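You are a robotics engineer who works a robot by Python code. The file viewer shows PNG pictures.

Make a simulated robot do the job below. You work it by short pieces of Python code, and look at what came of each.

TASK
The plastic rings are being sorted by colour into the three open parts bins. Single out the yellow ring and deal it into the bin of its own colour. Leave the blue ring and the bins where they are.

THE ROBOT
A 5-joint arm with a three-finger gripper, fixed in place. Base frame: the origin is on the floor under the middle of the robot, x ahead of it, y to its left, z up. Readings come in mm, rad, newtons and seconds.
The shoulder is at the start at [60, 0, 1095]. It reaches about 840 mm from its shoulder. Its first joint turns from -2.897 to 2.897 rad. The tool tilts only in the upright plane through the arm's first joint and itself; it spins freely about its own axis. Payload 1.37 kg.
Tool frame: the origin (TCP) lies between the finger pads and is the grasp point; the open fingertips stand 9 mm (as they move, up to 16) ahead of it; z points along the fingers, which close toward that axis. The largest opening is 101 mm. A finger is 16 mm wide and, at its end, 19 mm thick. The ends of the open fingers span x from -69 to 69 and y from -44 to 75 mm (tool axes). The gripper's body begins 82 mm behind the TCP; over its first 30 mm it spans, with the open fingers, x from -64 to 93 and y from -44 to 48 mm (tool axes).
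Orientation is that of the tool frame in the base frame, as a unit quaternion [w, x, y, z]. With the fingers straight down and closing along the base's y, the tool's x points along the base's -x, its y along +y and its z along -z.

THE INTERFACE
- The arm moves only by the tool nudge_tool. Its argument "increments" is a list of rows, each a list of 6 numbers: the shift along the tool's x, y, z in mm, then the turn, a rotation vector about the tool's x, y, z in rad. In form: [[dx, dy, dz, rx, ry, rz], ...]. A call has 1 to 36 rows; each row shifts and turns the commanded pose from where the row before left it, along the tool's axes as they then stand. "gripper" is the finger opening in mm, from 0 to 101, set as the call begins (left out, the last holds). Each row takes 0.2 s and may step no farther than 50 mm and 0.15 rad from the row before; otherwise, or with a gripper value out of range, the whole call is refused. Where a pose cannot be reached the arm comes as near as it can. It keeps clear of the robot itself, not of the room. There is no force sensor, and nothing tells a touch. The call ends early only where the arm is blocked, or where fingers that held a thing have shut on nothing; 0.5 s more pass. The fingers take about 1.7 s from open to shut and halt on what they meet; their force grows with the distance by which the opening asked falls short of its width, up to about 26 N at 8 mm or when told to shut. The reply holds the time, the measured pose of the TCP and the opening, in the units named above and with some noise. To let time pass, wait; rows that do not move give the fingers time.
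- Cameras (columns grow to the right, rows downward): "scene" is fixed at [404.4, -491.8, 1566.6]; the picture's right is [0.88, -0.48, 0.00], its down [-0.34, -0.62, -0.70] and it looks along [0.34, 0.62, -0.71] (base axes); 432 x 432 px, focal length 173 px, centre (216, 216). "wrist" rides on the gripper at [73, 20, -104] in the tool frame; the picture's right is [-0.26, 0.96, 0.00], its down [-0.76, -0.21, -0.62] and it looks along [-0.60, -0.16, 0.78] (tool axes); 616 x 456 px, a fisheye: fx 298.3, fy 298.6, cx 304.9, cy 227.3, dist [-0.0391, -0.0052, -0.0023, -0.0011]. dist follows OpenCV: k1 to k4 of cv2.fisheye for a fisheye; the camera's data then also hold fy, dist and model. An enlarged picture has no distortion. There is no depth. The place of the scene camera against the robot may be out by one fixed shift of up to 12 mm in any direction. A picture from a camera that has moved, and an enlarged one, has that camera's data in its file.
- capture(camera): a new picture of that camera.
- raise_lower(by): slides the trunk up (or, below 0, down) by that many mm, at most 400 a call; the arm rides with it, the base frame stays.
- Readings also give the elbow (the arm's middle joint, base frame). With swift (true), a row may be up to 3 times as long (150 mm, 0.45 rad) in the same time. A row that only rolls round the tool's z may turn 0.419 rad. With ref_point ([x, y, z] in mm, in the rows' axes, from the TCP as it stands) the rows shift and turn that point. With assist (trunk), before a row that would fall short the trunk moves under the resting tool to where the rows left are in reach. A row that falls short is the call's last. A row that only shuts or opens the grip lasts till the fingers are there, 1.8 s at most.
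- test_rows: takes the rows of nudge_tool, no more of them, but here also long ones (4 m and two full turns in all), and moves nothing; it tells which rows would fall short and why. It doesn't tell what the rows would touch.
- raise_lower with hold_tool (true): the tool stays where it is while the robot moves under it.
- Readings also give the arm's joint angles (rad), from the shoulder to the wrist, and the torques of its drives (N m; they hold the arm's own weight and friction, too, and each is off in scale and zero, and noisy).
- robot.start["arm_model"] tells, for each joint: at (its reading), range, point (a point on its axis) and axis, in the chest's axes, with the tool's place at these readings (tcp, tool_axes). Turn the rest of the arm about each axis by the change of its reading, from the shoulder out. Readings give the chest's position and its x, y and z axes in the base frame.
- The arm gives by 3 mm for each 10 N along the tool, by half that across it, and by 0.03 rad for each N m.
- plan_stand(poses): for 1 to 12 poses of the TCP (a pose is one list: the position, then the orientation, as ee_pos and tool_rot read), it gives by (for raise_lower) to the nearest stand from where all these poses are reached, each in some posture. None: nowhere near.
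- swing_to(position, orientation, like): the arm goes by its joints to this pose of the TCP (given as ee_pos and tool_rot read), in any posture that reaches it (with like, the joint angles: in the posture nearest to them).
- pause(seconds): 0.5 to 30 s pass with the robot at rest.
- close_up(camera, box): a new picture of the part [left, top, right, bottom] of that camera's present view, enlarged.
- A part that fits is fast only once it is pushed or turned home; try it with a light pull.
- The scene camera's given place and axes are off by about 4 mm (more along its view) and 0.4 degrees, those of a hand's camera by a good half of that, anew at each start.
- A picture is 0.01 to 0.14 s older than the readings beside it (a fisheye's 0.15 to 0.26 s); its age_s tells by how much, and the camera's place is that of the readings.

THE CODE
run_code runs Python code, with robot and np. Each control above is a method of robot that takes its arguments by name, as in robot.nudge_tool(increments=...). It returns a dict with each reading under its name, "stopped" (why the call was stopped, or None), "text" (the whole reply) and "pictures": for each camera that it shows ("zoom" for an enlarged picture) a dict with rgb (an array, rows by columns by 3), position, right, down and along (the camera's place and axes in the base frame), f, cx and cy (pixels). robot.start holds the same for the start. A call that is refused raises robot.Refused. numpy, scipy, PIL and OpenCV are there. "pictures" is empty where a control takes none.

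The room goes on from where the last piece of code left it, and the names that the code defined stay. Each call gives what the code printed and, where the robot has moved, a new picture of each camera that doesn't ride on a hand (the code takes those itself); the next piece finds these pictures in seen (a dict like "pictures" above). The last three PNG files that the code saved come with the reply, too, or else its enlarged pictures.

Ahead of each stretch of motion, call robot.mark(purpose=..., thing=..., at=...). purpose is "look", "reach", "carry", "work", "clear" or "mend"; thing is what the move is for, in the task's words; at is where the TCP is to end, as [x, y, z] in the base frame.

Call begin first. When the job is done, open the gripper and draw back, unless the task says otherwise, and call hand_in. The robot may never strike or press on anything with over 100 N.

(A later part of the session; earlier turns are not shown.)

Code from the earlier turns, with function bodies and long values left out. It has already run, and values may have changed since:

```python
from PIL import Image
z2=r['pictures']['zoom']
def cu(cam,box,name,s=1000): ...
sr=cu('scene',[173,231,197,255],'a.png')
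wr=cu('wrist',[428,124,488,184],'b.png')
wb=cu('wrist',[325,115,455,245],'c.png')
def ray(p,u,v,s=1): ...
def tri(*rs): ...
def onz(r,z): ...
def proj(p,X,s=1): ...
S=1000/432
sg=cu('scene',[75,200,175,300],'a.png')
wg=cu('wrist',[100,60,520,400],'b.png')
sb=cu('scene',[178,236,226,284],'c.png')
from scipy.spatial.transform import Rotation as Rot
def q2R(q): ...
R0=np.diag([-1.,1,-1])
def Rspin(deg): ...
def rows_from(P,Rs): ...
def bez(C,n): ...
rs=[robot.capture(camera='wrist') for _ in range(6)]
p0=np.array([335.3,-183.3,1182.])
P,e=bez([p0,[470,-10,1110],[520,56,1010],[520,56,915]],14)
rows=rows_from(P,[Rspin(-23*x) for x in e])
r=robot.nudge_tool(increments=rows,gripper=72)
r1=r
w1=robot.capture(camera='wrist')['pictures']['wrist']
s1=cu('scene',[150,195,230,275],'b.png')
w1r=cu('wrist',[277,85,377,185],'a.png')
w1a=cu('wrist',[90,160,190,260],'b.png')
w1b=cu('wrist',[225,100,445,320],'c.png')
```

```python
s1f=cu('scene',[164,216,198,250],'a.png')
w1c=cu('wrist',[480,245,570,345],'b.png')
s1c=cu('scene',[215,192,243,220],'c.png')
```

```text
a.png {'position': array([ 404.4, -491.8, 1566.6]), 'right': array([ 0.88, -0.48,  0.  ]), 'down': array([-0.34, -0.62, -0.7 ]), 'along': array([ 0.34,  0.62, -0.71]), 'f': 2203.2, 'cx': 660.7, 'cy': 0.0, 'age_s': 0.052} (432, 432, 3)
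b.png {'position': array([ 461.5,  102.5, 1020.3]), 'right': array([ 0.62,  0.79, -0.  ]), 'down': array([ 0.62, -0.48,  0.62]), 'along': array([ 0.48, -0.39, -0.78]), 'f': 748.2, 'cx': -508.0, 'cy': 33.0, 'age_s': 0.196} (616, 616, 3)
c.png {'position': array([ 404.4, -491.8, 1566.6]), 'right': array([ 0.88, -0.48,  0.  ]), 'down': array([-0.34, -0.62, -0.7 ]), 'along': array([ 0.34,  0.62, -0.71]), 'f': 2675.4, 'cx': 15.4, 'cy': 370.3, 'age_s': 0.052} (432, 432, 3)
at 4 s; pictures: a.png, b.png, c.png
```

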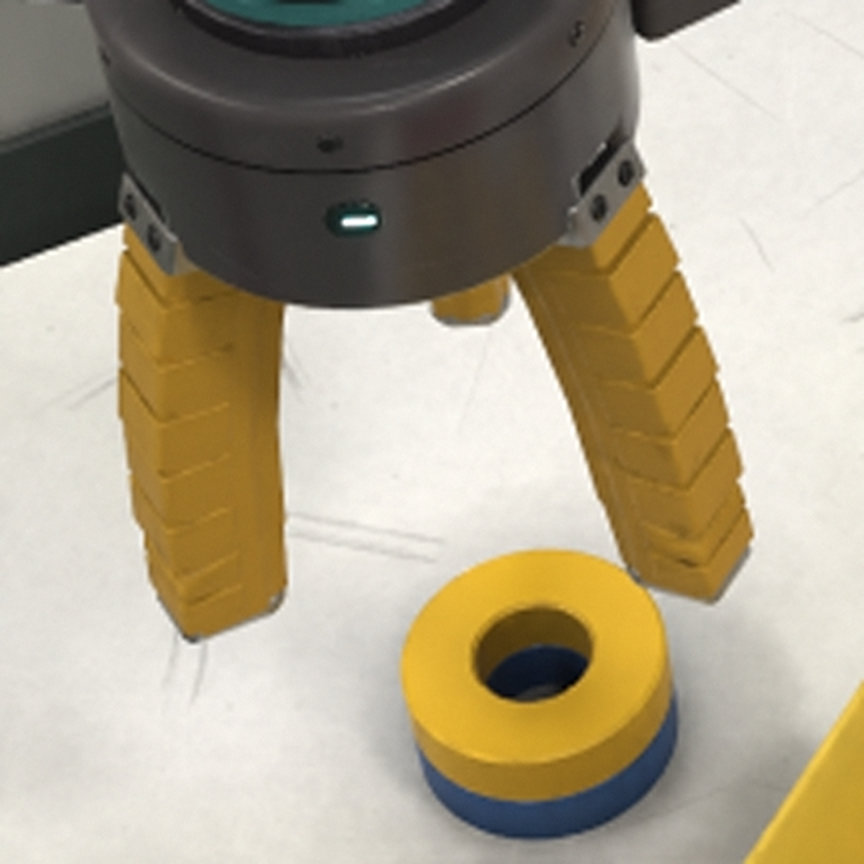

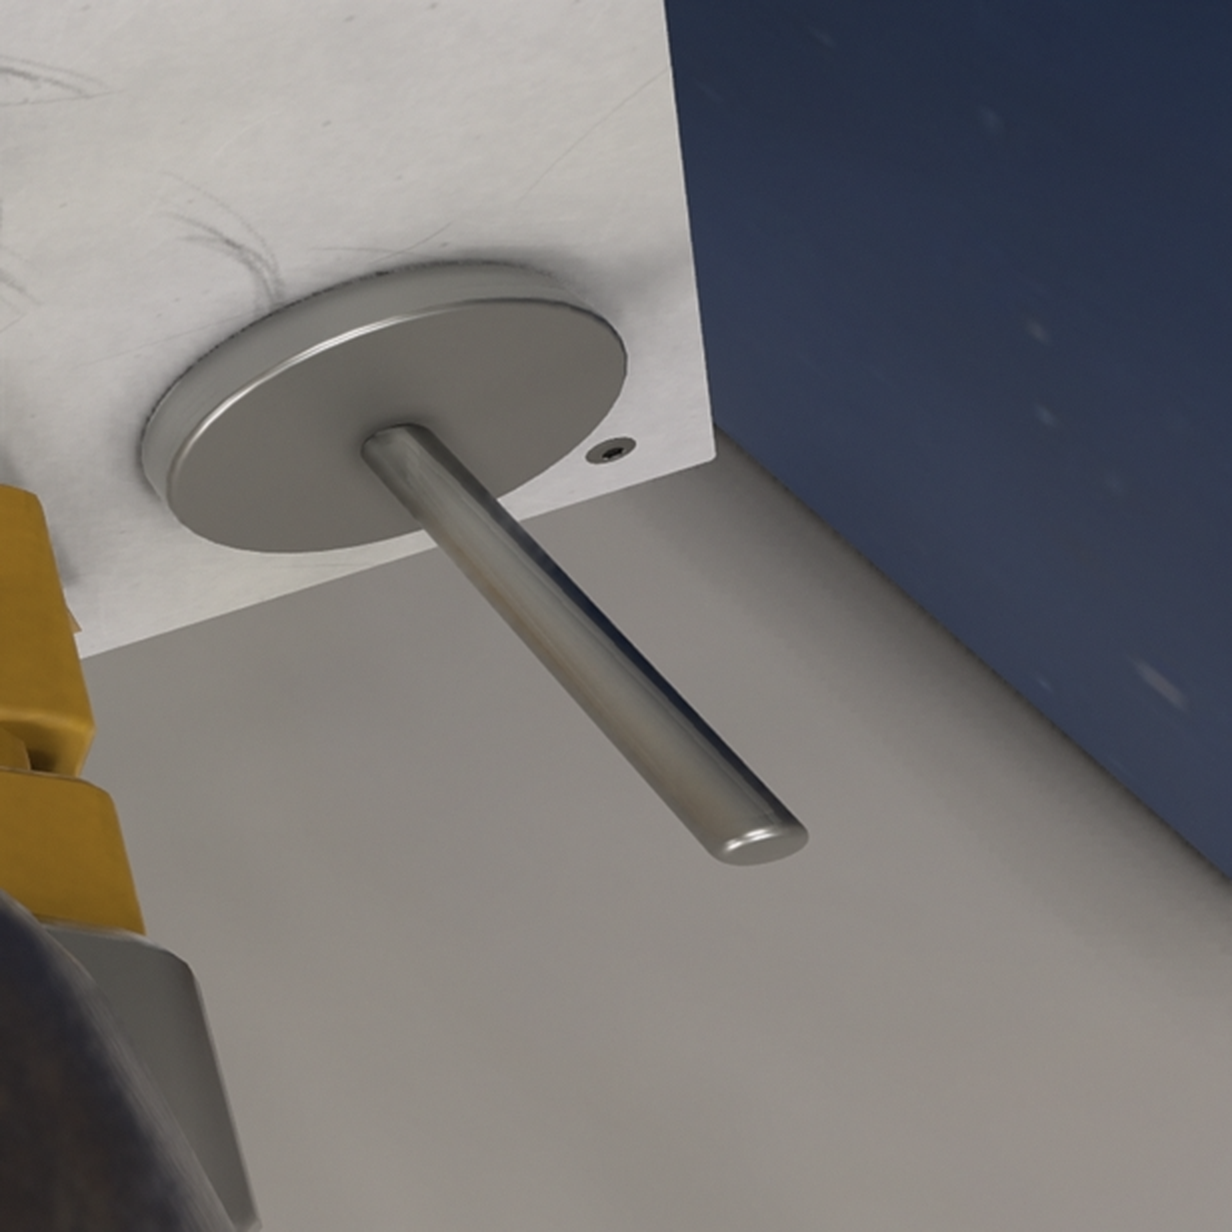

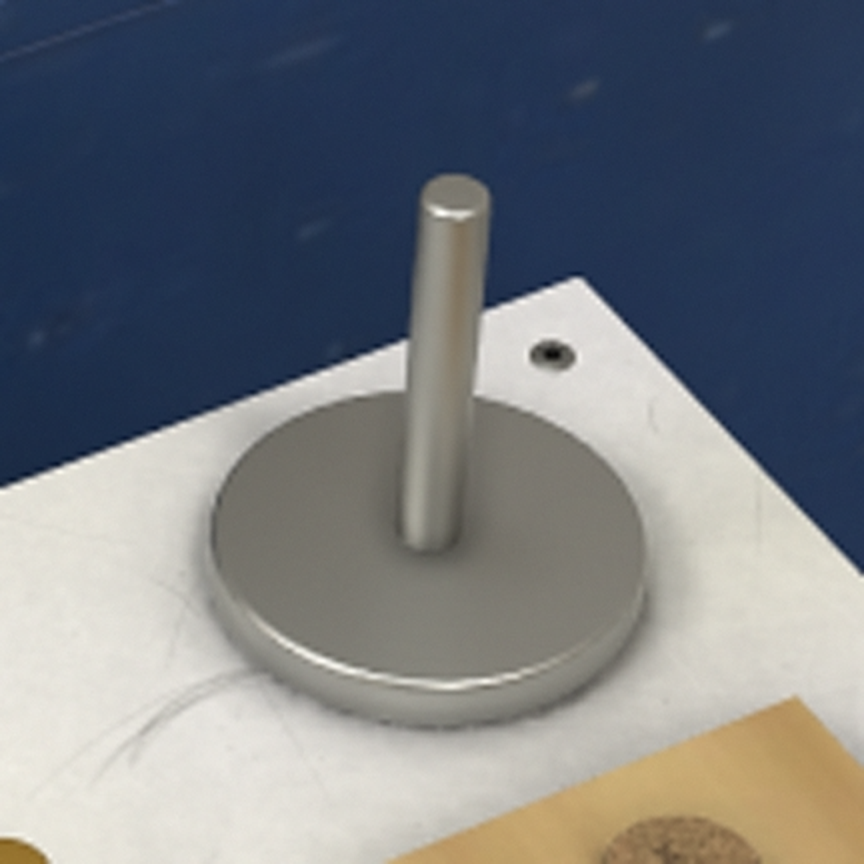

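```python
from scipy.optimize import least_squares
print('direct',tri(ray(wr,602,721,2),ray(w1r,599,735,2)),tri(ray(wb,203,186,2),ray(w1a,310,411,2)))
poses={0:(np.array([335.0,-183.1,1182.2]),R0),1:(np.array([520.6,56.3,916.4]),q2R(r1['tool_rot']))}
# observation: (point, picture, camera id, u, v, scale)
obs=[('ring',sr,'s',432,391,2),('ring',wr,0,602,721,2),('ring',w1r,1,599,737,2),
('sc1',z2,'s',229,993,S),('sc1',wb,0,203,186,2),('sc1',w1a,1,310,411,2),
('sc2',s1c,'s',552,354,2),('sc2',w1c,1,612,453,2),
('rod',s1c,'s',456,195,2),('rod',w1c,1,763,848,2),('rod',wg,0,1046,740,2),
('cor',s1c,'s',581,276,2),('cor',w1c,1,716,458,2),('cor',wg,0,1039,707,2),
('rimA',sb,'s',70,588,2),('rimA',wb,0,485,400,2),('rimA',w1a,1,295,815,2),
('tipD',sb,'s',428,85,2),('tipD',w1b,1,446,998,2),
('rimD',sb,'s',396,79,2),('rimD',w1b,1,455,958,2),
('sc3',s1,'s',96,389,2),('sc3',wg,0,1153,262,2),('cor2',s1,'s',24,385,2),('cor2',wg,0,1198,202,2),
('w1',sb,'s',391,482,2),('w1',wb,0,570,623,2),('w2',sb,'s',565,433,2),('w2',wb,0,547,803,2),('w3',sb,'s',452,639,2),('w3',wb,0,357,654,2),
('rimB',sb,'s',459,767,2),('rimB',wb,0,107,779,2),('rimC',sb,'s',747,211,2),('rimC',wb,0,622,1150,2)]
# points on the gripper: (name, picture, camera id, pose id, u, v)
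gobs=[('led',sg,'s',0,344,411),('led',s1f,'s',1,355,219),('ga',sg,'s',0,301,363),('ga',s1f,'s',1,329,144),('gb',sg,'s',0,481,227),('gb',s1f,'s',1,576,34),
((210,-1),sg,'s',0,545,309),((210,1),sg,'s',0,533,340),((330,1),sg,'s',0,166,452),((330,-1),sg,'s',0,190,467),
((210,-1),s1f,'s',1,626,173),((210,1),s1f,'s',1,599,208),((330,1),s1f,'s',1,131,208),((330,-1),s1f,'s',1,154,238),
((330,1),wg,0,0,170,957),((330,-1),wg,0,0,125,990)]
def corr(p,c,x,pn=True):
    q=dict(p)
    if c=='s':
        M=Rot.from_rotvec(x[3:6]).as_matrix(); t=x[0:3]
    else:
        Rt=poses[c][1]; k=15+6*c
        M=Rot.from_rotvec(Rt@x[9:12]+(x[k+3:k+6] if pn else 0)).as_matrix(); t=Rt@x[6:9]+(x[k:k+3] if pn else 0)
    q['position']=p['position']+t
    for a in('right','down','along'): q[a]=M@p[a]
    return q
def BA():
    names=sorted({o[0] for o in obs}); gn=['led','ga','gb']; n0=15+6*len(poses)
    x0=np.r_[np.zeros(12),46,-85,5,np.zeros(6*len(poses)),np.concatenate([tri(*[ray(o[1],*o[3:]) for o in obs if o[0]==n])[0] for n in names]),[0,-44,-100,0,-44,-120,-44,0,-120]]
    def res(x):
        pt={n:x[n0+3*i:n0+3*i+3] for i,n in enumerate(names+gn)}
        R=[x[0:3]/7,x[3:6]/.005,x[6:9]/2,x[9:12]/.003]
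        for c in poses: R+=[x[15+6*c:18+6*c]/.5,x[18+6*c:21+6*c]/.001]
        for n,p,c,u,v,s in obs:
            sig=max(1.5,p['f']*s*0.0004)*(2.5 if n[:3] in('rim','tip') else 1)
            R.append((proj(corr(p,c,x),pt[n],s)-[u,v])/sig)
        for n,p,c,k,u,v in gobs:
            if isinstance(n,tuple):
                a=np.radians(n[0]); L=np.array([x[12]*np.cos(a)-n[1]*x[14]*np.sin(a),x[12]*np.sin(a)+n[1]*x[14]*np.cos(a),x[13]])
            else: L=pt[n]
            X=poses[k][0]+poses[k][1]@L
            sig=max(2,0.6*2*p['f']/((X-p['position'])@p['along']))
            R.append((proj(corr(p,c,x,False),X,2)-[u,v])/sig)
        R.append(np.array([pt['sc1'][2]-pt['sc2'][2],pt['sc1'][2]-pt['sc3'][2],pt['cor'][2]-pt['cor2'][2]])/.4)
        return np.concatenate(R)
    sol=least_squares(res,x0,x_scale='jac'); x=sol.x
    sd=np.sqrt(np.diag(np.linalg.inv(sol.jac.T@sol.jac)))
    print('cost',2*sol.cost,len(sol.fun)-len(x)); print('scene',x[:3],x[3:6]*1000,'wrist',x[6:9],x[9:12]*1000,x[12:15])
    pt={n:x[n0+3*i:n0+3*i+3] for i,n in enumerate(names+gn)}
    for i,n in enumerate(pt): print(n,pt[n],sd[n0+3*i:n0+3*i+3])
    return x,pt
X,pt=BA()
from PIL import ImageDraw
def circ(c,rad,z): 
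    a=np.linspace(0,2*np.pi,60); return np.stack([c[0]+rad*np.cos(a),c[1]+rad*np.sin(a),0*a+z],1)
c=corr(w1r,1,X); zt=pt['ring'][2]
for uv in [(182,720),(1017,690),(590,1111),(615,296)]:
    print(np.linalg.norm(onz(ray(c,*uv,2),zt-1)[:2]-pt['ring'][:2]))
```

```text
direct (array([532.38,  66.22, 824.3 ]), array([-0.1, -0.7, -0.4])) (array([ 433.51, -132.99,  798.73]), array([-0.1, -0.4, -0.1]))
cost 35.58851003337955 48
scene [ 6.07 13.29 -6.93] [-2.34 -1.86 -1.07] wrist [ 3.8   1.6  -0.66] [-4.2   0.91 -0.78] [ 45.28 -88.24   4.41]
cor [949.3  249.82 796.79] [1.22 1.36 2.26]
cor2 [398.75 250.77 796.83] [0.91 1.57 2.3 ]
rimA [457.2  -90.62 871.16] [0.6  0.77 2.11]
rimB [ 520.46 -174.3   868.68] [1.1  0.87 2.94]
rimC [651.34 -76.87 871.59] [1.57 1.13 3.03]
rimD [589.71   7.82 871.07] [0.91 0.88 2.29]
ring [529.6   70.52 824.28] [0.52 0.71 2.17]
rod [869.76 185.22 897.98] [0.94 1.1  2.13]
sc1 [ 430.74 -129.28  797.66] [0.68 0.72 2.14]
sc2 [929.1  229.78 797.8 ] [1.04 1.23 2.16]
sc3 [431.13 230.43 797.66] [0.89 1.39 2.17]
tipD [596.02   1.34 871.35] [0.92 0.89 2.28]
w1 [549.41 -64.91 802.44] [0.74 0.75 2.49]
w2 [597.32 -74.14 802.5 ] [0.81 0.73 2.5 ]
w3 [ 544.25 -113.45  802.48] [0.76 0.69 2.5 ]
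led [  -0.05  -43.36 -106.96] [ 2.67 10.01 10.96]
ga [   1.82  -41.34 -122.99] [2.39 8.78 9.19]
gb [ -36.66  -14.69 -117.65] [ 2.15 15.15 14.75]
26.966935368951336
26.916129234087812
27.372455595784327
26.678199823730267
at 4 s; pictures: none, as the robot has not moved
```

```python
def tool(Xw,k=1): return poses[k][1].T@(Xw-poses[k][0])
cb=corr(w1b,1,X); cs=corr(s1f,'s',X)
for n,a,b in [('f210',(330,864),(634,574)),('f90',(838,436),(470,323)),('f330',(125,243),(281,607))]:
    p,e_=tri(ray(cb,*a,2),ray(cs,*b,2)); t=tool(p); print(n,t,np.hypot(*t[:2]),np.degrees(np.arctan2(t[1],t[0])),e_)
def overlay(p,cid,curves,name,s=2):
    c=corr(p,cid,X); h,w=p['rgb'].shape[:2]
    im=Image.fromarray(p['rgb']).resize((w*s,h*s),Image.LANCZOS); d=ImageDraw.Draw(im)
    for C in curves: d.line([tuple(q) for q in proj(c,C,s)],fill=(255,0,0),width=1)
    im.save(name)
rc=pt['ring']
cur=[circ(rc,27,zt-1),circ(rc,27,zt-14),circ(rc,27,zt-27)]
overlay(w1r,1,cur,'a.png'); overlay(sr,'s',cur,'b.png')
def fingers(k,r_in,h,th=19):
    out=[]
    for a in (90,210,330):
        a=np.radians(a); e1=np.array([np.cos(a),np.sin(a),0]); e2=np.array([-np.sin(a),np.cos(a),0])
        L=np.array([e1*rr+e2*w+[0,0,h] for rr,w in [(r_in,-8),(r_in,8),(r_in+th,8),(r_in+th,-8),(r_in,-8)]])
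        out.append(poses[k][0]+L@poses[k][1].T)
    return out
w1f=cu('wrist',[190,80,450,320],'c.png')
overlay(w1f,1,fingers(1,37,14),'c.png')
```

```text
f210 [-32.5  -21.35  18.  ] 38.88203303082593 -146.69821415399633 [ 0.  -1.2  0.9]
f90 [ 2.59 44.18 21.95] 44.2601542571976 86.6406981740198 [-0.4  1.5 -0.4]
f330 [ 36.83 -17.5   27.34] 40.776301348248474 -25.41344777693341 [ 0.   1.4 -0.5]
c.png {'position': array([ 461.5,  102.5, 1020.3]), 'right': array([ 0.62,  0.79, -0.  ]), 'down': array([ 0.62, -0.48,  0.62]), 'along': array([ 0.48, -0.39, -0.78]), 'f': 583.4, 'cx': 265.3, 'cy': 381.6, 'age_s': 0.196} (616, 616, 3)
at 4 s; pictures: a.png, b.png, c.png
```

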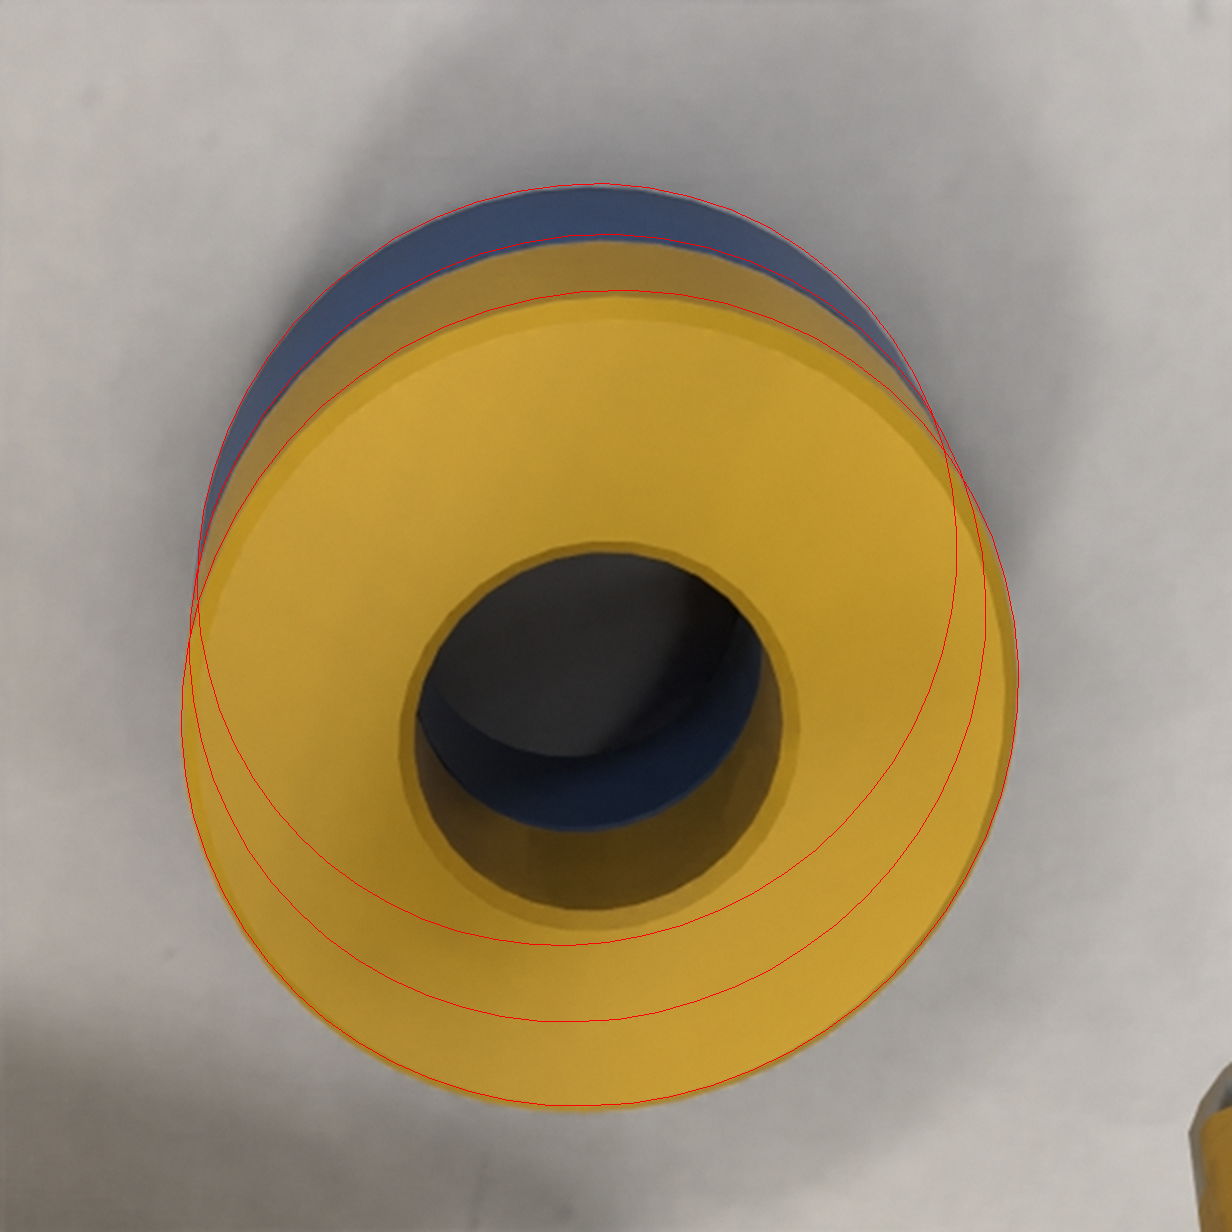

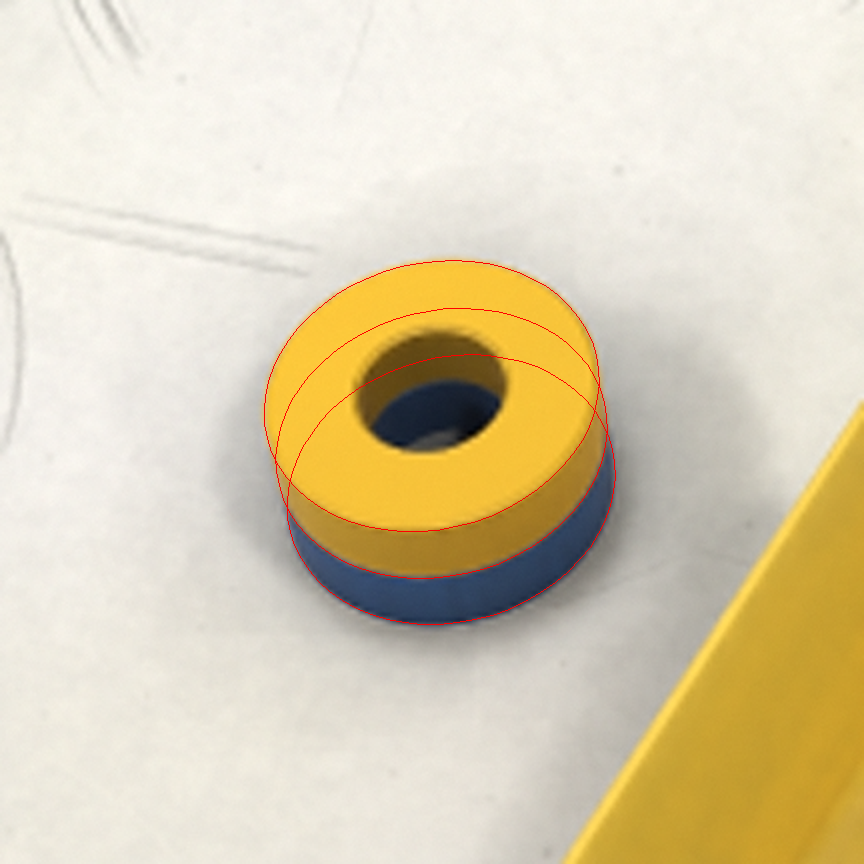

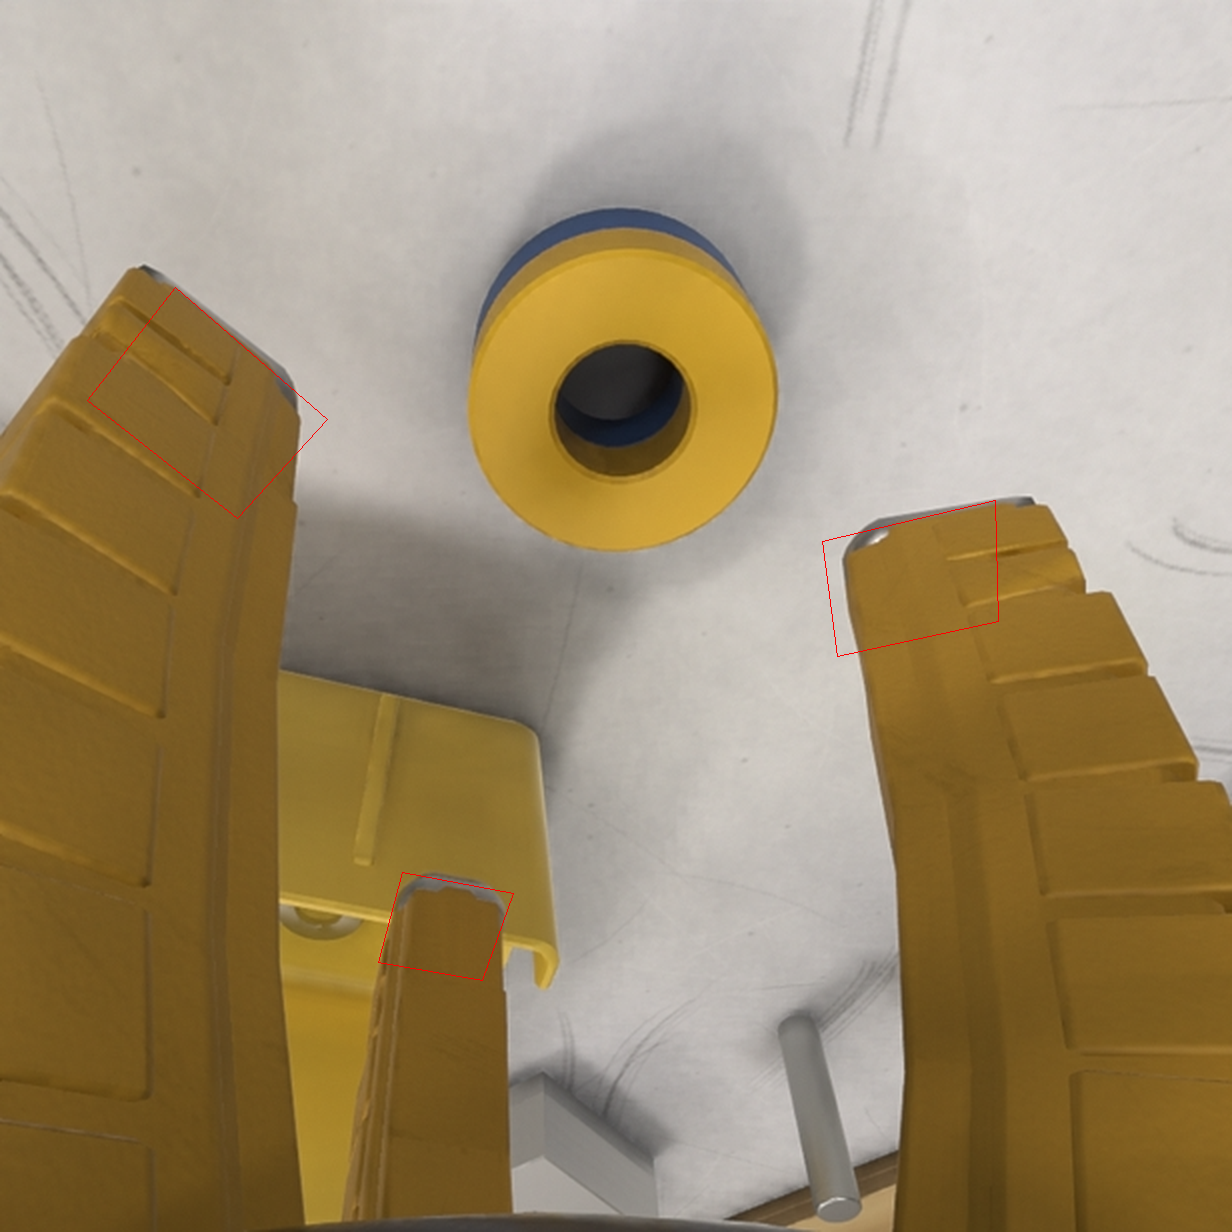

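```python
Rg=Rspin(-23)
cur_p=poses[1][0].copy()
tgt=np.array([529.8,70.3,828.5])
P,e=bez([cur_p,[tgt[0],tgt[1],885],[tgt[0],tgt[1],865],tgt],8)
robot.mark(purpose='reach',thing='yellow ring',at=tgt.tolist())
r2=robot.nudge_tool(increments=rows_from(P,[Rg]*len(P))); print(r2['text'])
w2f=cu('wrist',[190,80,450,320],'a.png')
s2=cu('scene',[168,223,202,257],'b.png')
```

```text
clock: 5.6
ee_pos: [528.3, 70.9, 828.5]
tool_rot: [-0.002, 0.199, 0.98, -0.001]
opening: 70.7
joint angles: [-0.147, 0.96, 0.0, 1.58, 0.0, 0.606, 0.548]
joint torques: [0.1, -14.7, 0.89, -3.99, 0.08, -0.14, 0.0]
elbow: [353.7, 43.9, 1260.2]
joints allow a turn about the tool's z of: [2.443, -3.491]
trunk travel left (down, up): [-494.0, 96.0]
chest position: [0.5, 0.2, 1094.7]
chest axes: [[1.0, 0.0, -0.0003], [0.0, 1.0, -0.0009], [0.0003, 0.0009, 1.0]]
a.png {'position': array([471. , 116.4, 931.7]), 'right': array([ 0.62,  0.78, -0.  ]), 'down': array([ 0.62, -0.48,  0.62]), 'along': array([ 0.48, -0.39, -0.78]), 'f': 583.4, 'cx': 265.3, 'cy': 381.6, 'age_s': 0.206} (616, 616, 3)
b.png {'position': array([ 404.4, -491.8, 1566.6]), 'right': array([ 0.88, -0.48,  0.  ]), 'down': array([-0.34, -0.62, -0.7 ]), 'along': array([ 0.34,  0.62, -0.71]), 'f': 2203.2, 'cx': 609.9, 'cy': -88.9, 'age_s': 0.028} (432, 432, 3)
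at 6 s; pictures: scene, a.png, b.png
```

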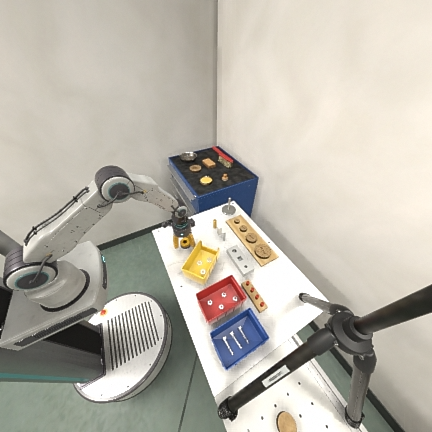

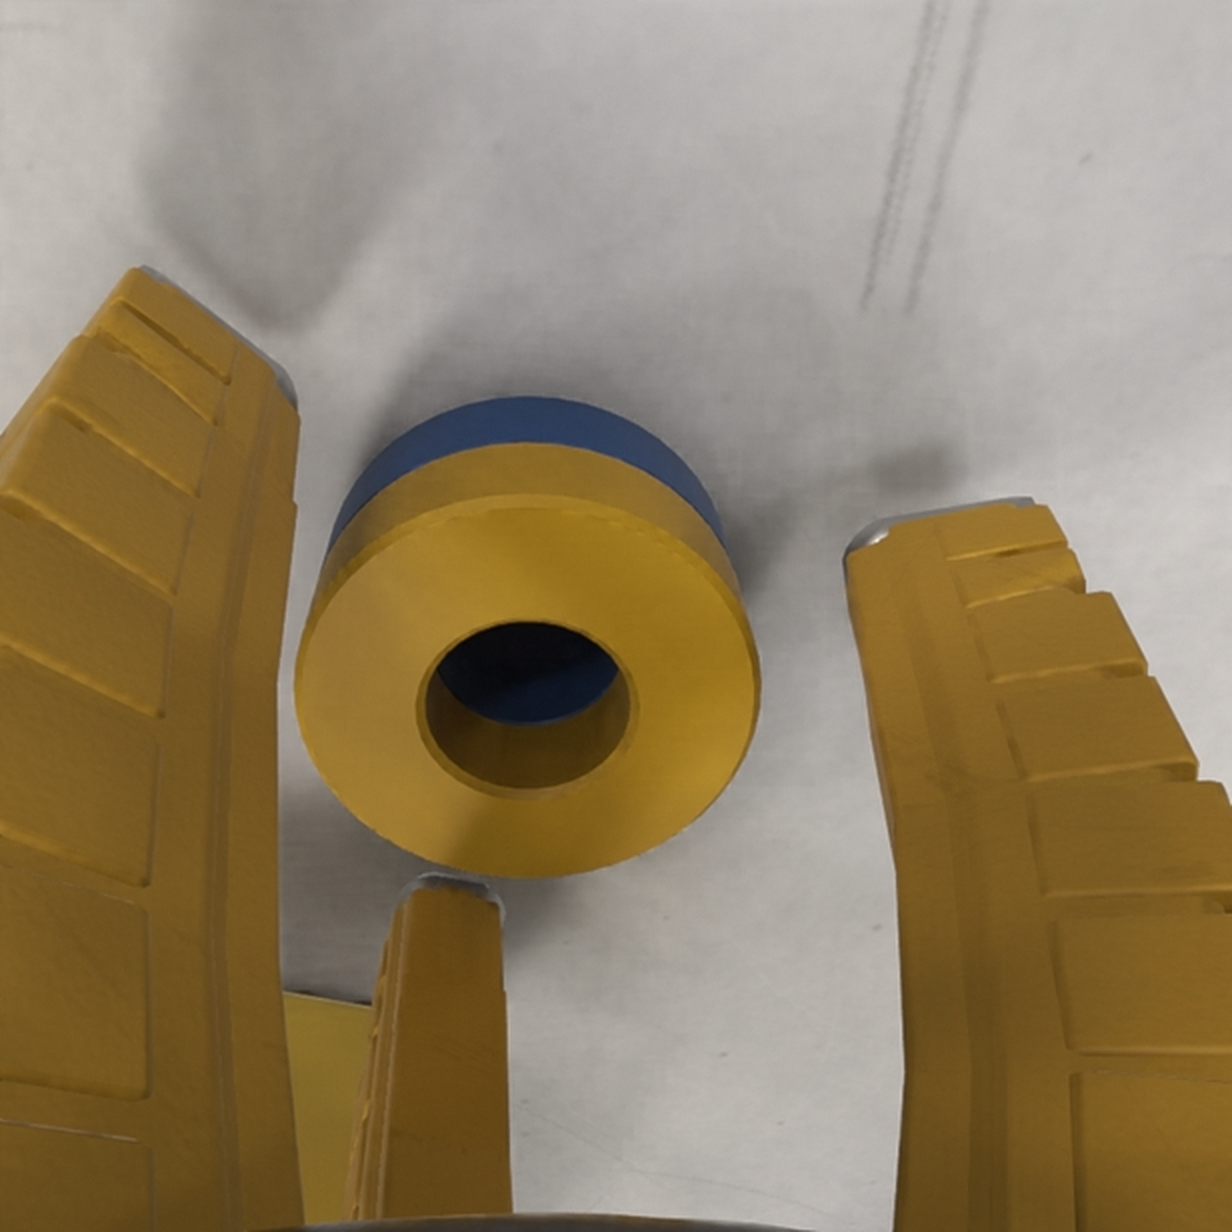

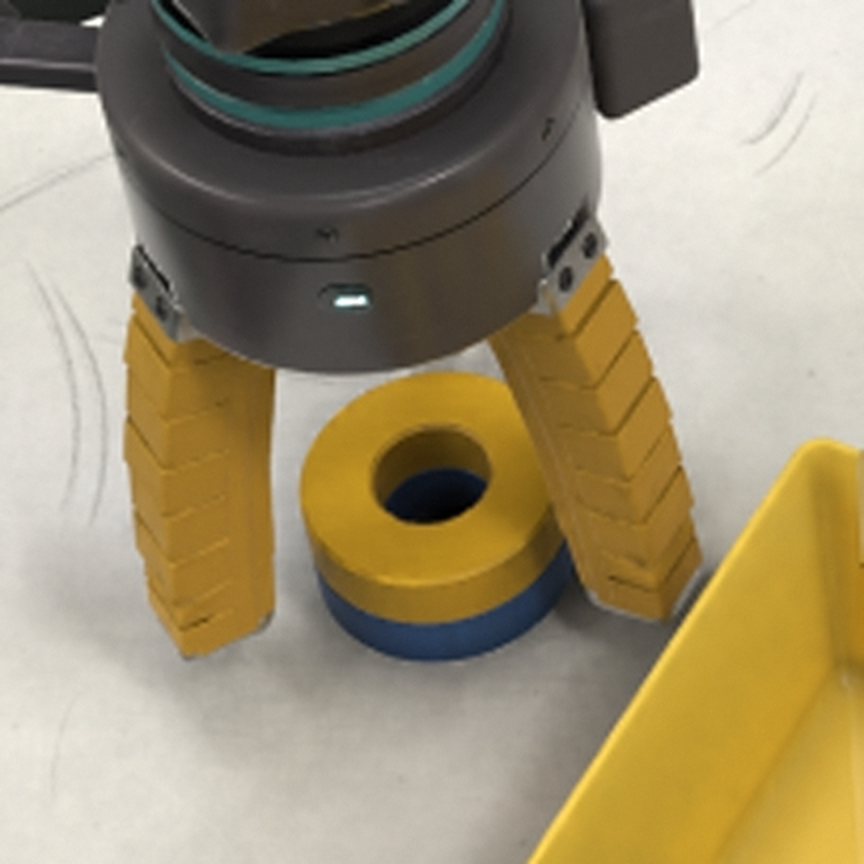

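```python
poses[2]=(np.array([529.2,70.6,828.2]),q2R(r2['tool_rot']))
obs+=[('ring',w2f,2,527,711,2)]
X,pt=BA()
# ring top from the wrist picture alone, by its known radius
def fitcirc(c,uvs,R=27.):
    def f(x): return [np.linalg.norm(onz(ray(c,*uv,2),x[2])[:2]-x[:2])-R for uv in uvs]
    s=least_squares(f,[530,70,823]); return s.x,s.fun
print(fitcirc(corr(w1r,1,X),[(182,720),(1017,690),(590,1111),(615,296)]))
print(fitcirc(corr(w2f,2,X),[(294,688),(762,682),(528,879),(527,494)]))
rc=pt['ring']; zt=rc[2]
cur=[circ(rc,27,zt-1),circ(rc,27,zt-13.7),circ(rc,27,zt-27)]
overlay(w2f,2,cur+fingers(2,39,15.5,22),'a.png'); overlay(s2,'s',cur+fingers(2,39,15.5,22),'b.png',3)
```

```text
cost 36.93585739622267 50
scene [ 6.34 12.98 -6.72] [-2.25 -1.42 -0.84] wrist [ 3.76  1.67 -0.7 ] [-4.32  1.4  -0.88] [ 45.31 -88.21   4.41]
cor [949.47 250.27 796.27] [1.17 1.23 2.2 ]
cor2 [398.53 251.26 796.31] [0.9  1.48 2.23]
rimA [457.08 -90.52 870.81] [0.59 0.76 2.07]
rimB [ 520.47 -174.23  868.19] [1.1  0.87 2.89]
rimC [651.44 -76.69 871.06] [1.56 1.11 2.99]
rimD [589.7    8.01 870.67] [0.9  0.85 2.25]
ring [529.52  70.77 823.81] [0.5  0.64 2.11]
rod [869.93 185.57 897.56] [0.89 1.01 2.09]
sc1 [ 430.56 -129.2   797.23] [0.66 0.72 2.08]
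sc2 [929.21 230.19 797.33] [0.98 1.1  2.1 ]
sc3 [430.93 230.83 797.23] [0.88 1.31 2.11]
tipD [596.02   1.52 870.94] [0.91 0.86 2.24]
w1 [549.37 -64.74 801.9 ] [0.73 0.72 2.42]
w2 [597.33 -73.97 801.94] [0.8  0.7  2.43]
w3 [ 544.23 -113.32  801.93] [0.75 0.68 2.44]
led [   0.08  -42.92 -106.42] [ 2.67 10.   10.94]
ga [   1.91  -41.03 -122.63] [2.4  8.77 9.18]
gb [ -36.71  -14.85 -117.78] [ 2.15 15.09 14.69]
(array([529.72,  70.58, 823.03]), array([-0.03, -0.03,  0.02,  0.03]))
(array([530.31,  70.29, 822.31]), array([-0.03, -0.03,  0.03,  0.04]))
at 6 s; pictures: a.png, b.png
```

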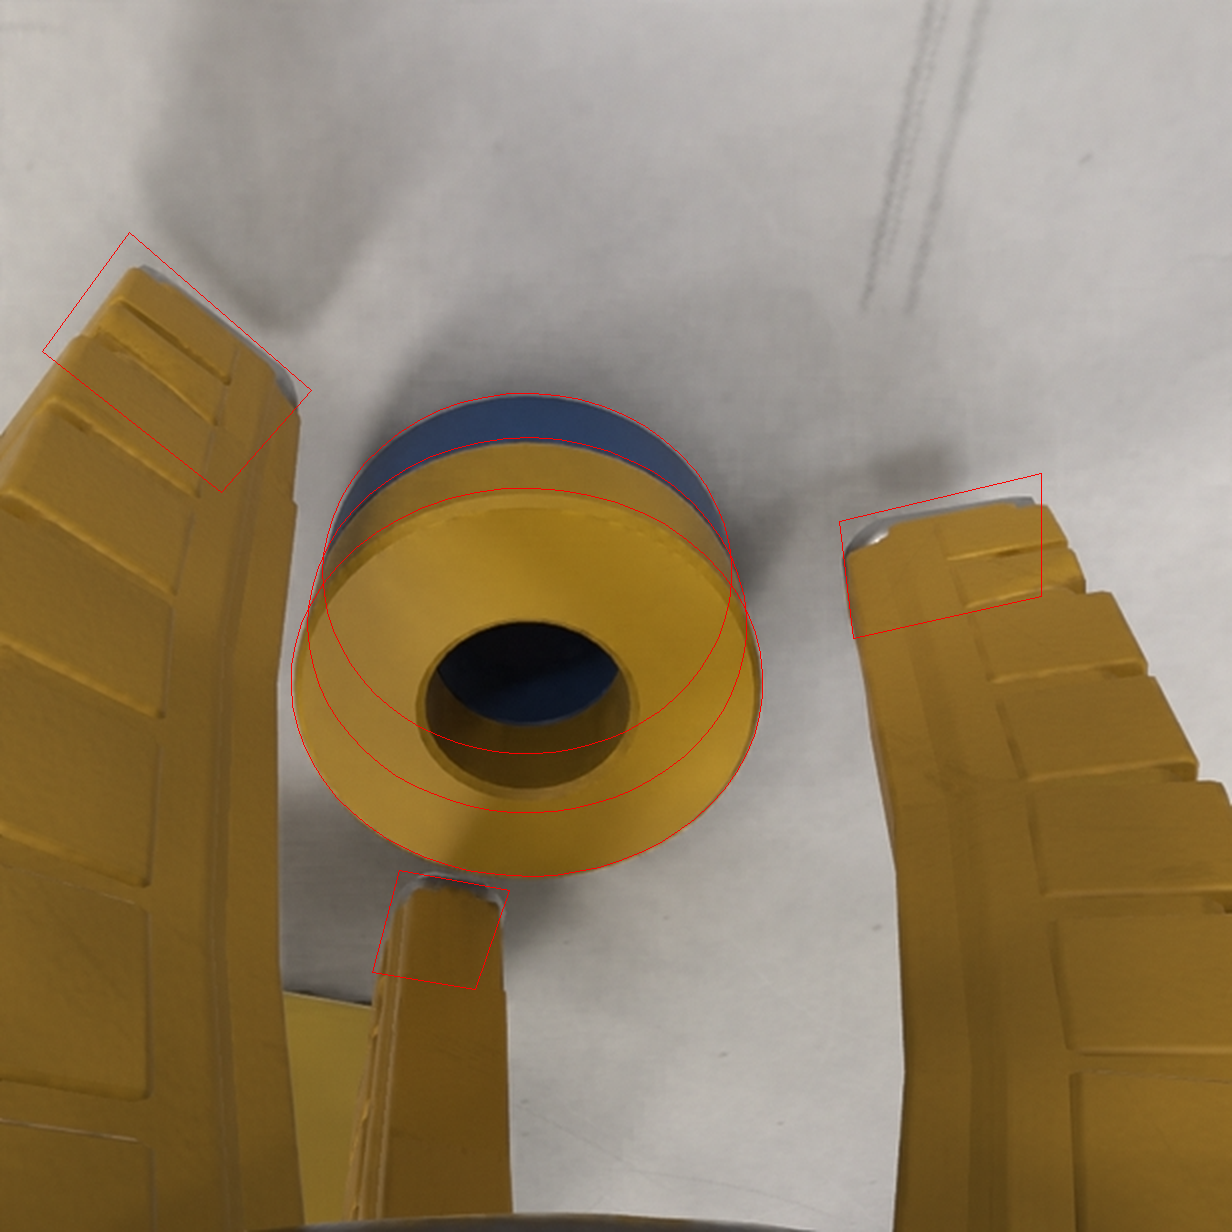

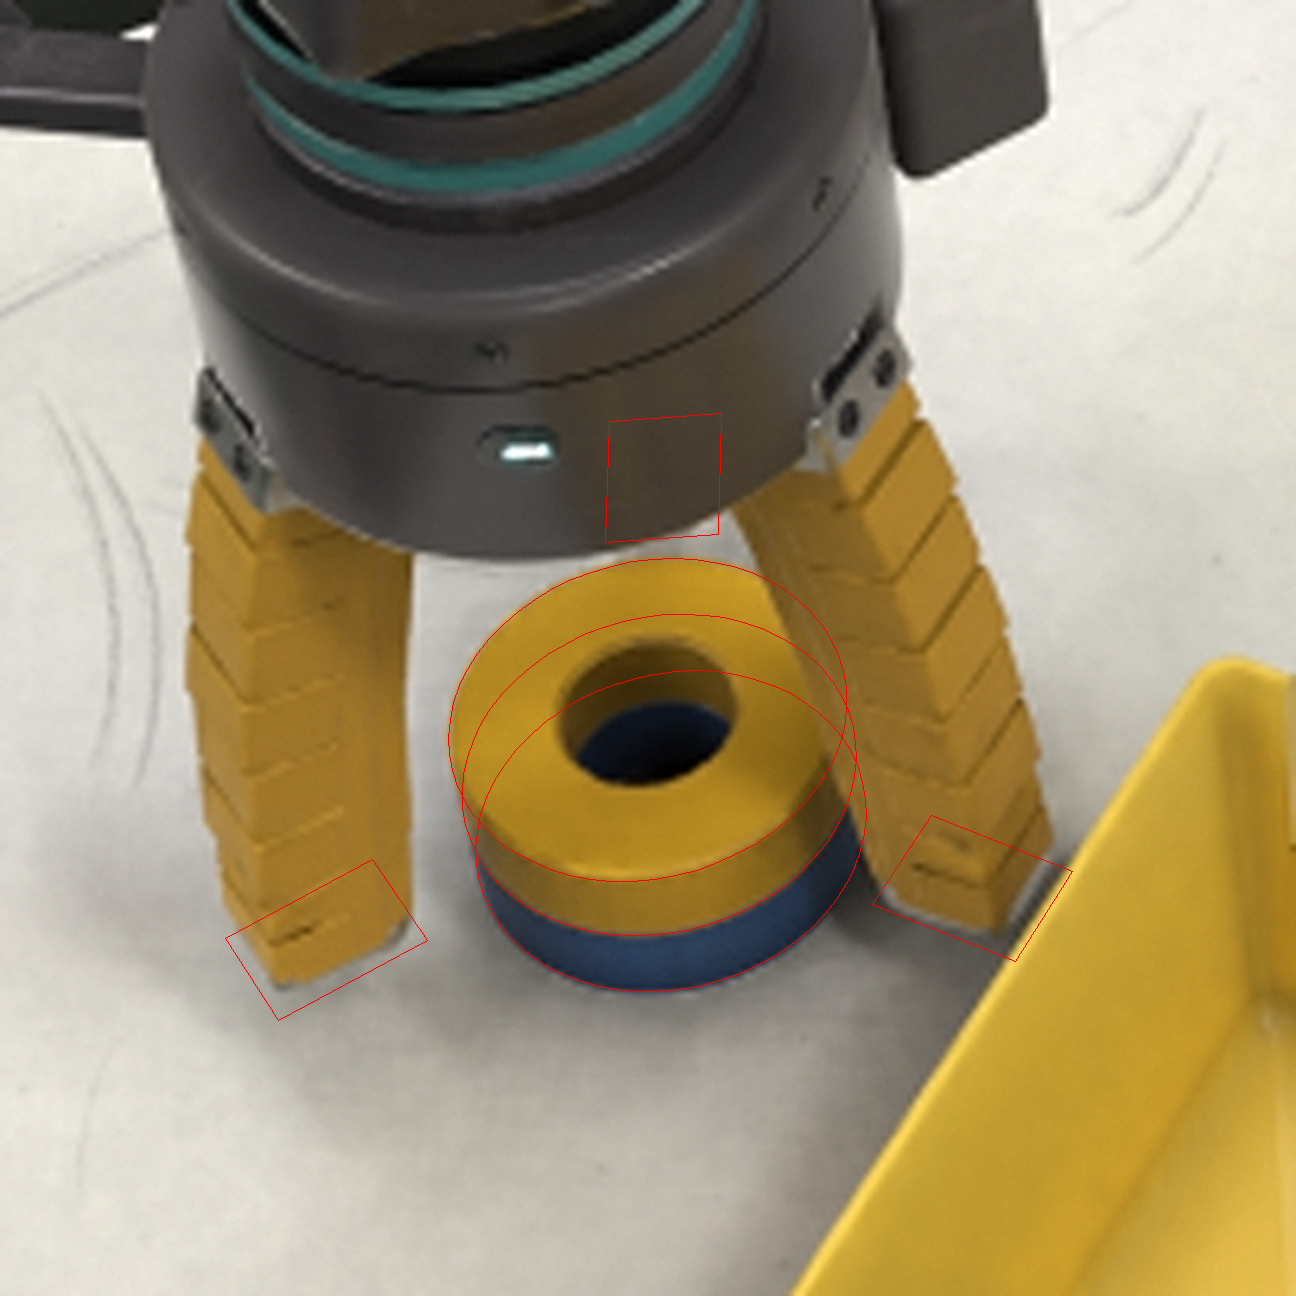

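```python
robot.mark(purpose='reach',thing='yellow ring',at=tgt.tolist())
r3=robot.nudge_tool(increments=[[0,0,0,0,0,0]],gripper=42); print(r3['text'])
w3f=cu('wrist',[190,80,450,320],'a.png')
s3=cu('scene',[168,223,202,257],'b.png')
```

```text
clock: 7.2
ee_pos: [528.6, 70.7, 828.8]
tool_rot: [-0.002, 0.199, 0.98, -0.002]
opening: 46.3
joint angles: [-0.147, 0.96, 0.0, 1.578, 0.0, 0.609, 0.546]
joint torques: [-0.13, -14.03, 0.99, -3.82, 0.08, -0.03, 0.04]
elbow: [353.7, 43.9, 1260.2]
joints allow a turn about the tool's z of: [2.443, -3.491]
trunk travel left (down, up): [-494.0, 96.0]
chest position: [0.5, 0.2, 1094.7]
chest axes: [[1.0, 0.0, -0.0003], [0.0, 1.0, -0.0009], [0.0003, 0.0009, 1.0]]
a.png {'position': array([471.3, 116.2, 932.1]), 'right': array([ 0.62,  0.78, -0.  ]), 'down': array([ 0.62, -0.49,  0.62]), 'along': array([ 0.48, -0.39, -0.79]), 'f': 583.4, 'cx': 265.3, 'cy': 381.6, 'age_s': 0.189} (616, 616, 3)
b.png {'position': array([ 404.4, -491.8, 1566.6]), 'right': array([ 0.88, -0.48,  0.  ]), 'down': array([-0.34, -0.62, -0.7 ]), 'along': array([ 0.34,  0.62, -0.71]), 'f': 2203.2, 'cx': 609.9, 'cy': -88.9, 'age_s': 0.045} (432, 432, 3)
at 7 s; pictures: scene, a.png, b.png
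```

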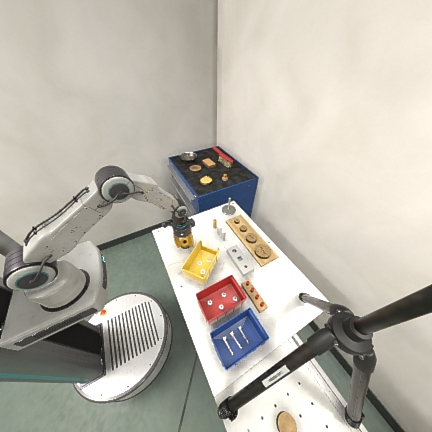

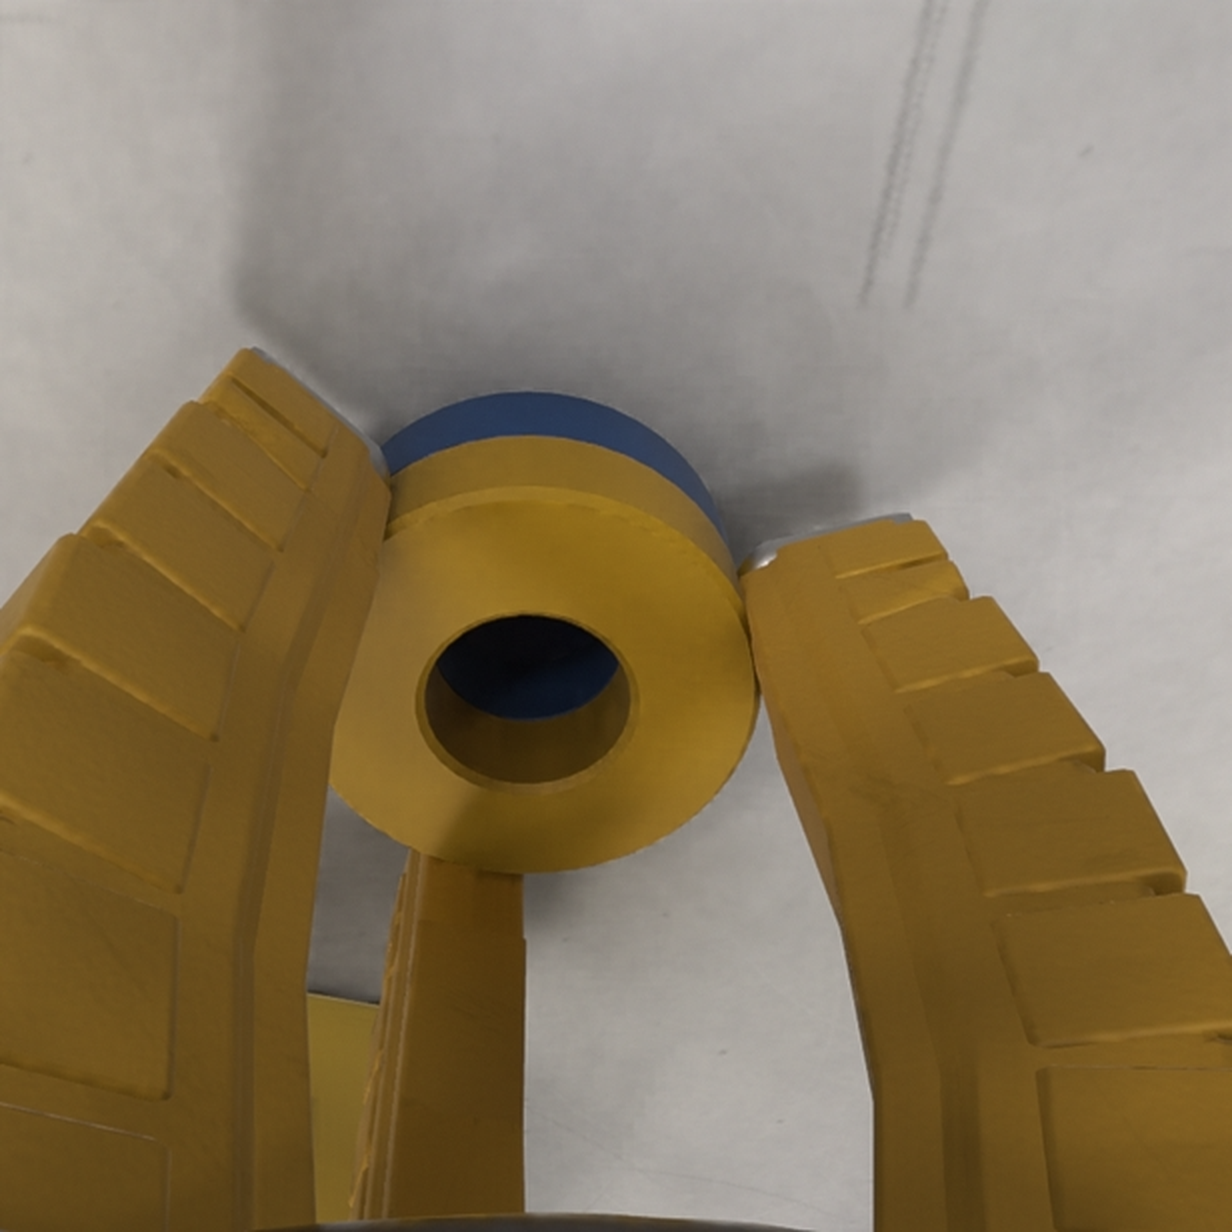

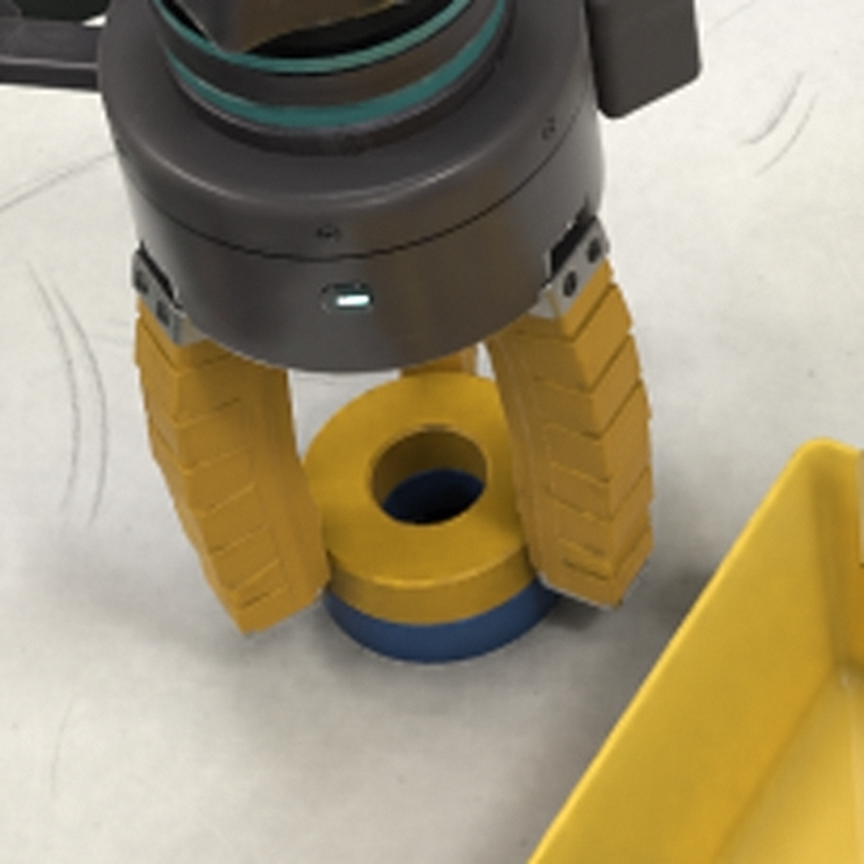

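```python
A,B,C,D=[pt['rim'+k] for k in 'ABCD']
bc=(A+B+C+D)/4; u=(C+D-A-B); u[2]=0; u/=np.linalg.norm(u); v=np.array([-u[1],u[0],0])
def uv(p): return np.array([(p-bc)@u,(p-bc)@v,p[2]])
print(bc,np.degrees(np.arctan2(u[1],u[0])),[uv(pt[k]) for k in('w1','w2','w3','rimA','rimB','rimC','rimD')])
print('floor',[uv(onz(ray(corr(sb,'s',X),*q,2),800)) for q in[(418,247),(180,615)]],[uv(onz(ray(corr(wb,0,X),*q,2),800)) for q in[(555,960),(215,705)]])
c=corr(w3f,2,X)
for q in [(740,572),(925,521),(947,553),(968,592),(1037,660),(1104,755),(1185,875),(1232,960)]:
    o,d=ray(c,*q,2); o=tool(o,2); d=poses[2][1].T@d; print(o+d*(7-o[0])/d[0])
cur_p=tgt.copy(); lift=cur_p+[0,0,35]
P,e=bez([cur_p,lift],4)
robot.mark(purpose='carry',thing='yellow ring',at=lift.tolist())
r4=robot.nudge_tool(increments=rows_from(P,[Rg]*len(P))); print(r4['text'])
w4f=cu('wrist',[190,80,450,320],'a.png')
s4=cu('scene',[166,221,202,257],'b.png')
```

```text
[554.67 -83.36 870.18] 36.64227851112697 [array([  6.86,  18.1 , 801.9 ]), array([ 39.83, -17.93, 801.94]), array([-26.26, -17.81, 801.93]), array([-82.58,  52.5 , 870.81]), array([-81.68, -52.5 , 868.19]), array([ 81.62, -52.4 , 871.06]), array([ 82.64,  52.4 , 870.67])]
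floor [array([ 77.02,  47.46, 800.  ]), array([-49.29,  50.45, 800.  ])] [array([ 78.86, -49.03, 800.  ]), array([-42.05, -48.63, 800.  ])]
[ 7.   26.88 10.6 ]
[ 7.   47.51 12.07]
[ 7.   47.8   4.59]
[ 7.   47.62 -3.41]
[  7.    49.85 -16.58]
[  7.    50.37 -30.68]
[  7.    50.66 -44.66]
[  7.    50.25 -52.59]
clock: 8.5
ee_pos: [529.5, 71.8, 863.5]
tool_rot: [-0.002, 0.199, 0.98, -0.002]
opening: 46.3
joint angles: [-0.15, 0.887, 0.0, 1.581, 0.0, 0.679, 0.55]
joint torques: [-0.16, -14.04, 0.85, -4.25, 0.09, -0.07, 0.03]
elbow: [337.9, 44.8, 1280.9]
joints allow a turn about the tool's z of: [2.443, -3.491]
trunk travel left (down, up): [-494.0, 96.0]
chest position: [0.5, 0.2, 1094.7]
chest axes: [[1.0, 0.0, -0.0003], [0.0, 1.0, -0.0009], [0.0003, 0.0009, 1.0]]
a.png {'position': array([471.7, 118.4, 966.4]), 'right': array([ 0.62,  0.78, -0.  ]), 'down': array([ 0.62, -0.49,  0.62]), 'along': array([ 0.48, -0.38, -0.79]), 'f': 583.4, 'cx': 265.3, 'cy': 381.6, 'age_s': 0.189} (616, 616, 3)
b.png {'position': array([ 404.4, -491.8, 1566.6]), 'right': array([ 0.88, -0.48,  0.  ]), 'down': array([-0.34, -0.62, -0.7 ]), 'along': array([ 0.34,  0.62, -0.71]), 'f': 2080.8, 'cx': 600.0, 'cy': -60.0, 'age_s': 0.044} (432, 432, 3)
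at 9 s; pictures: scene, a.png, b.png
```

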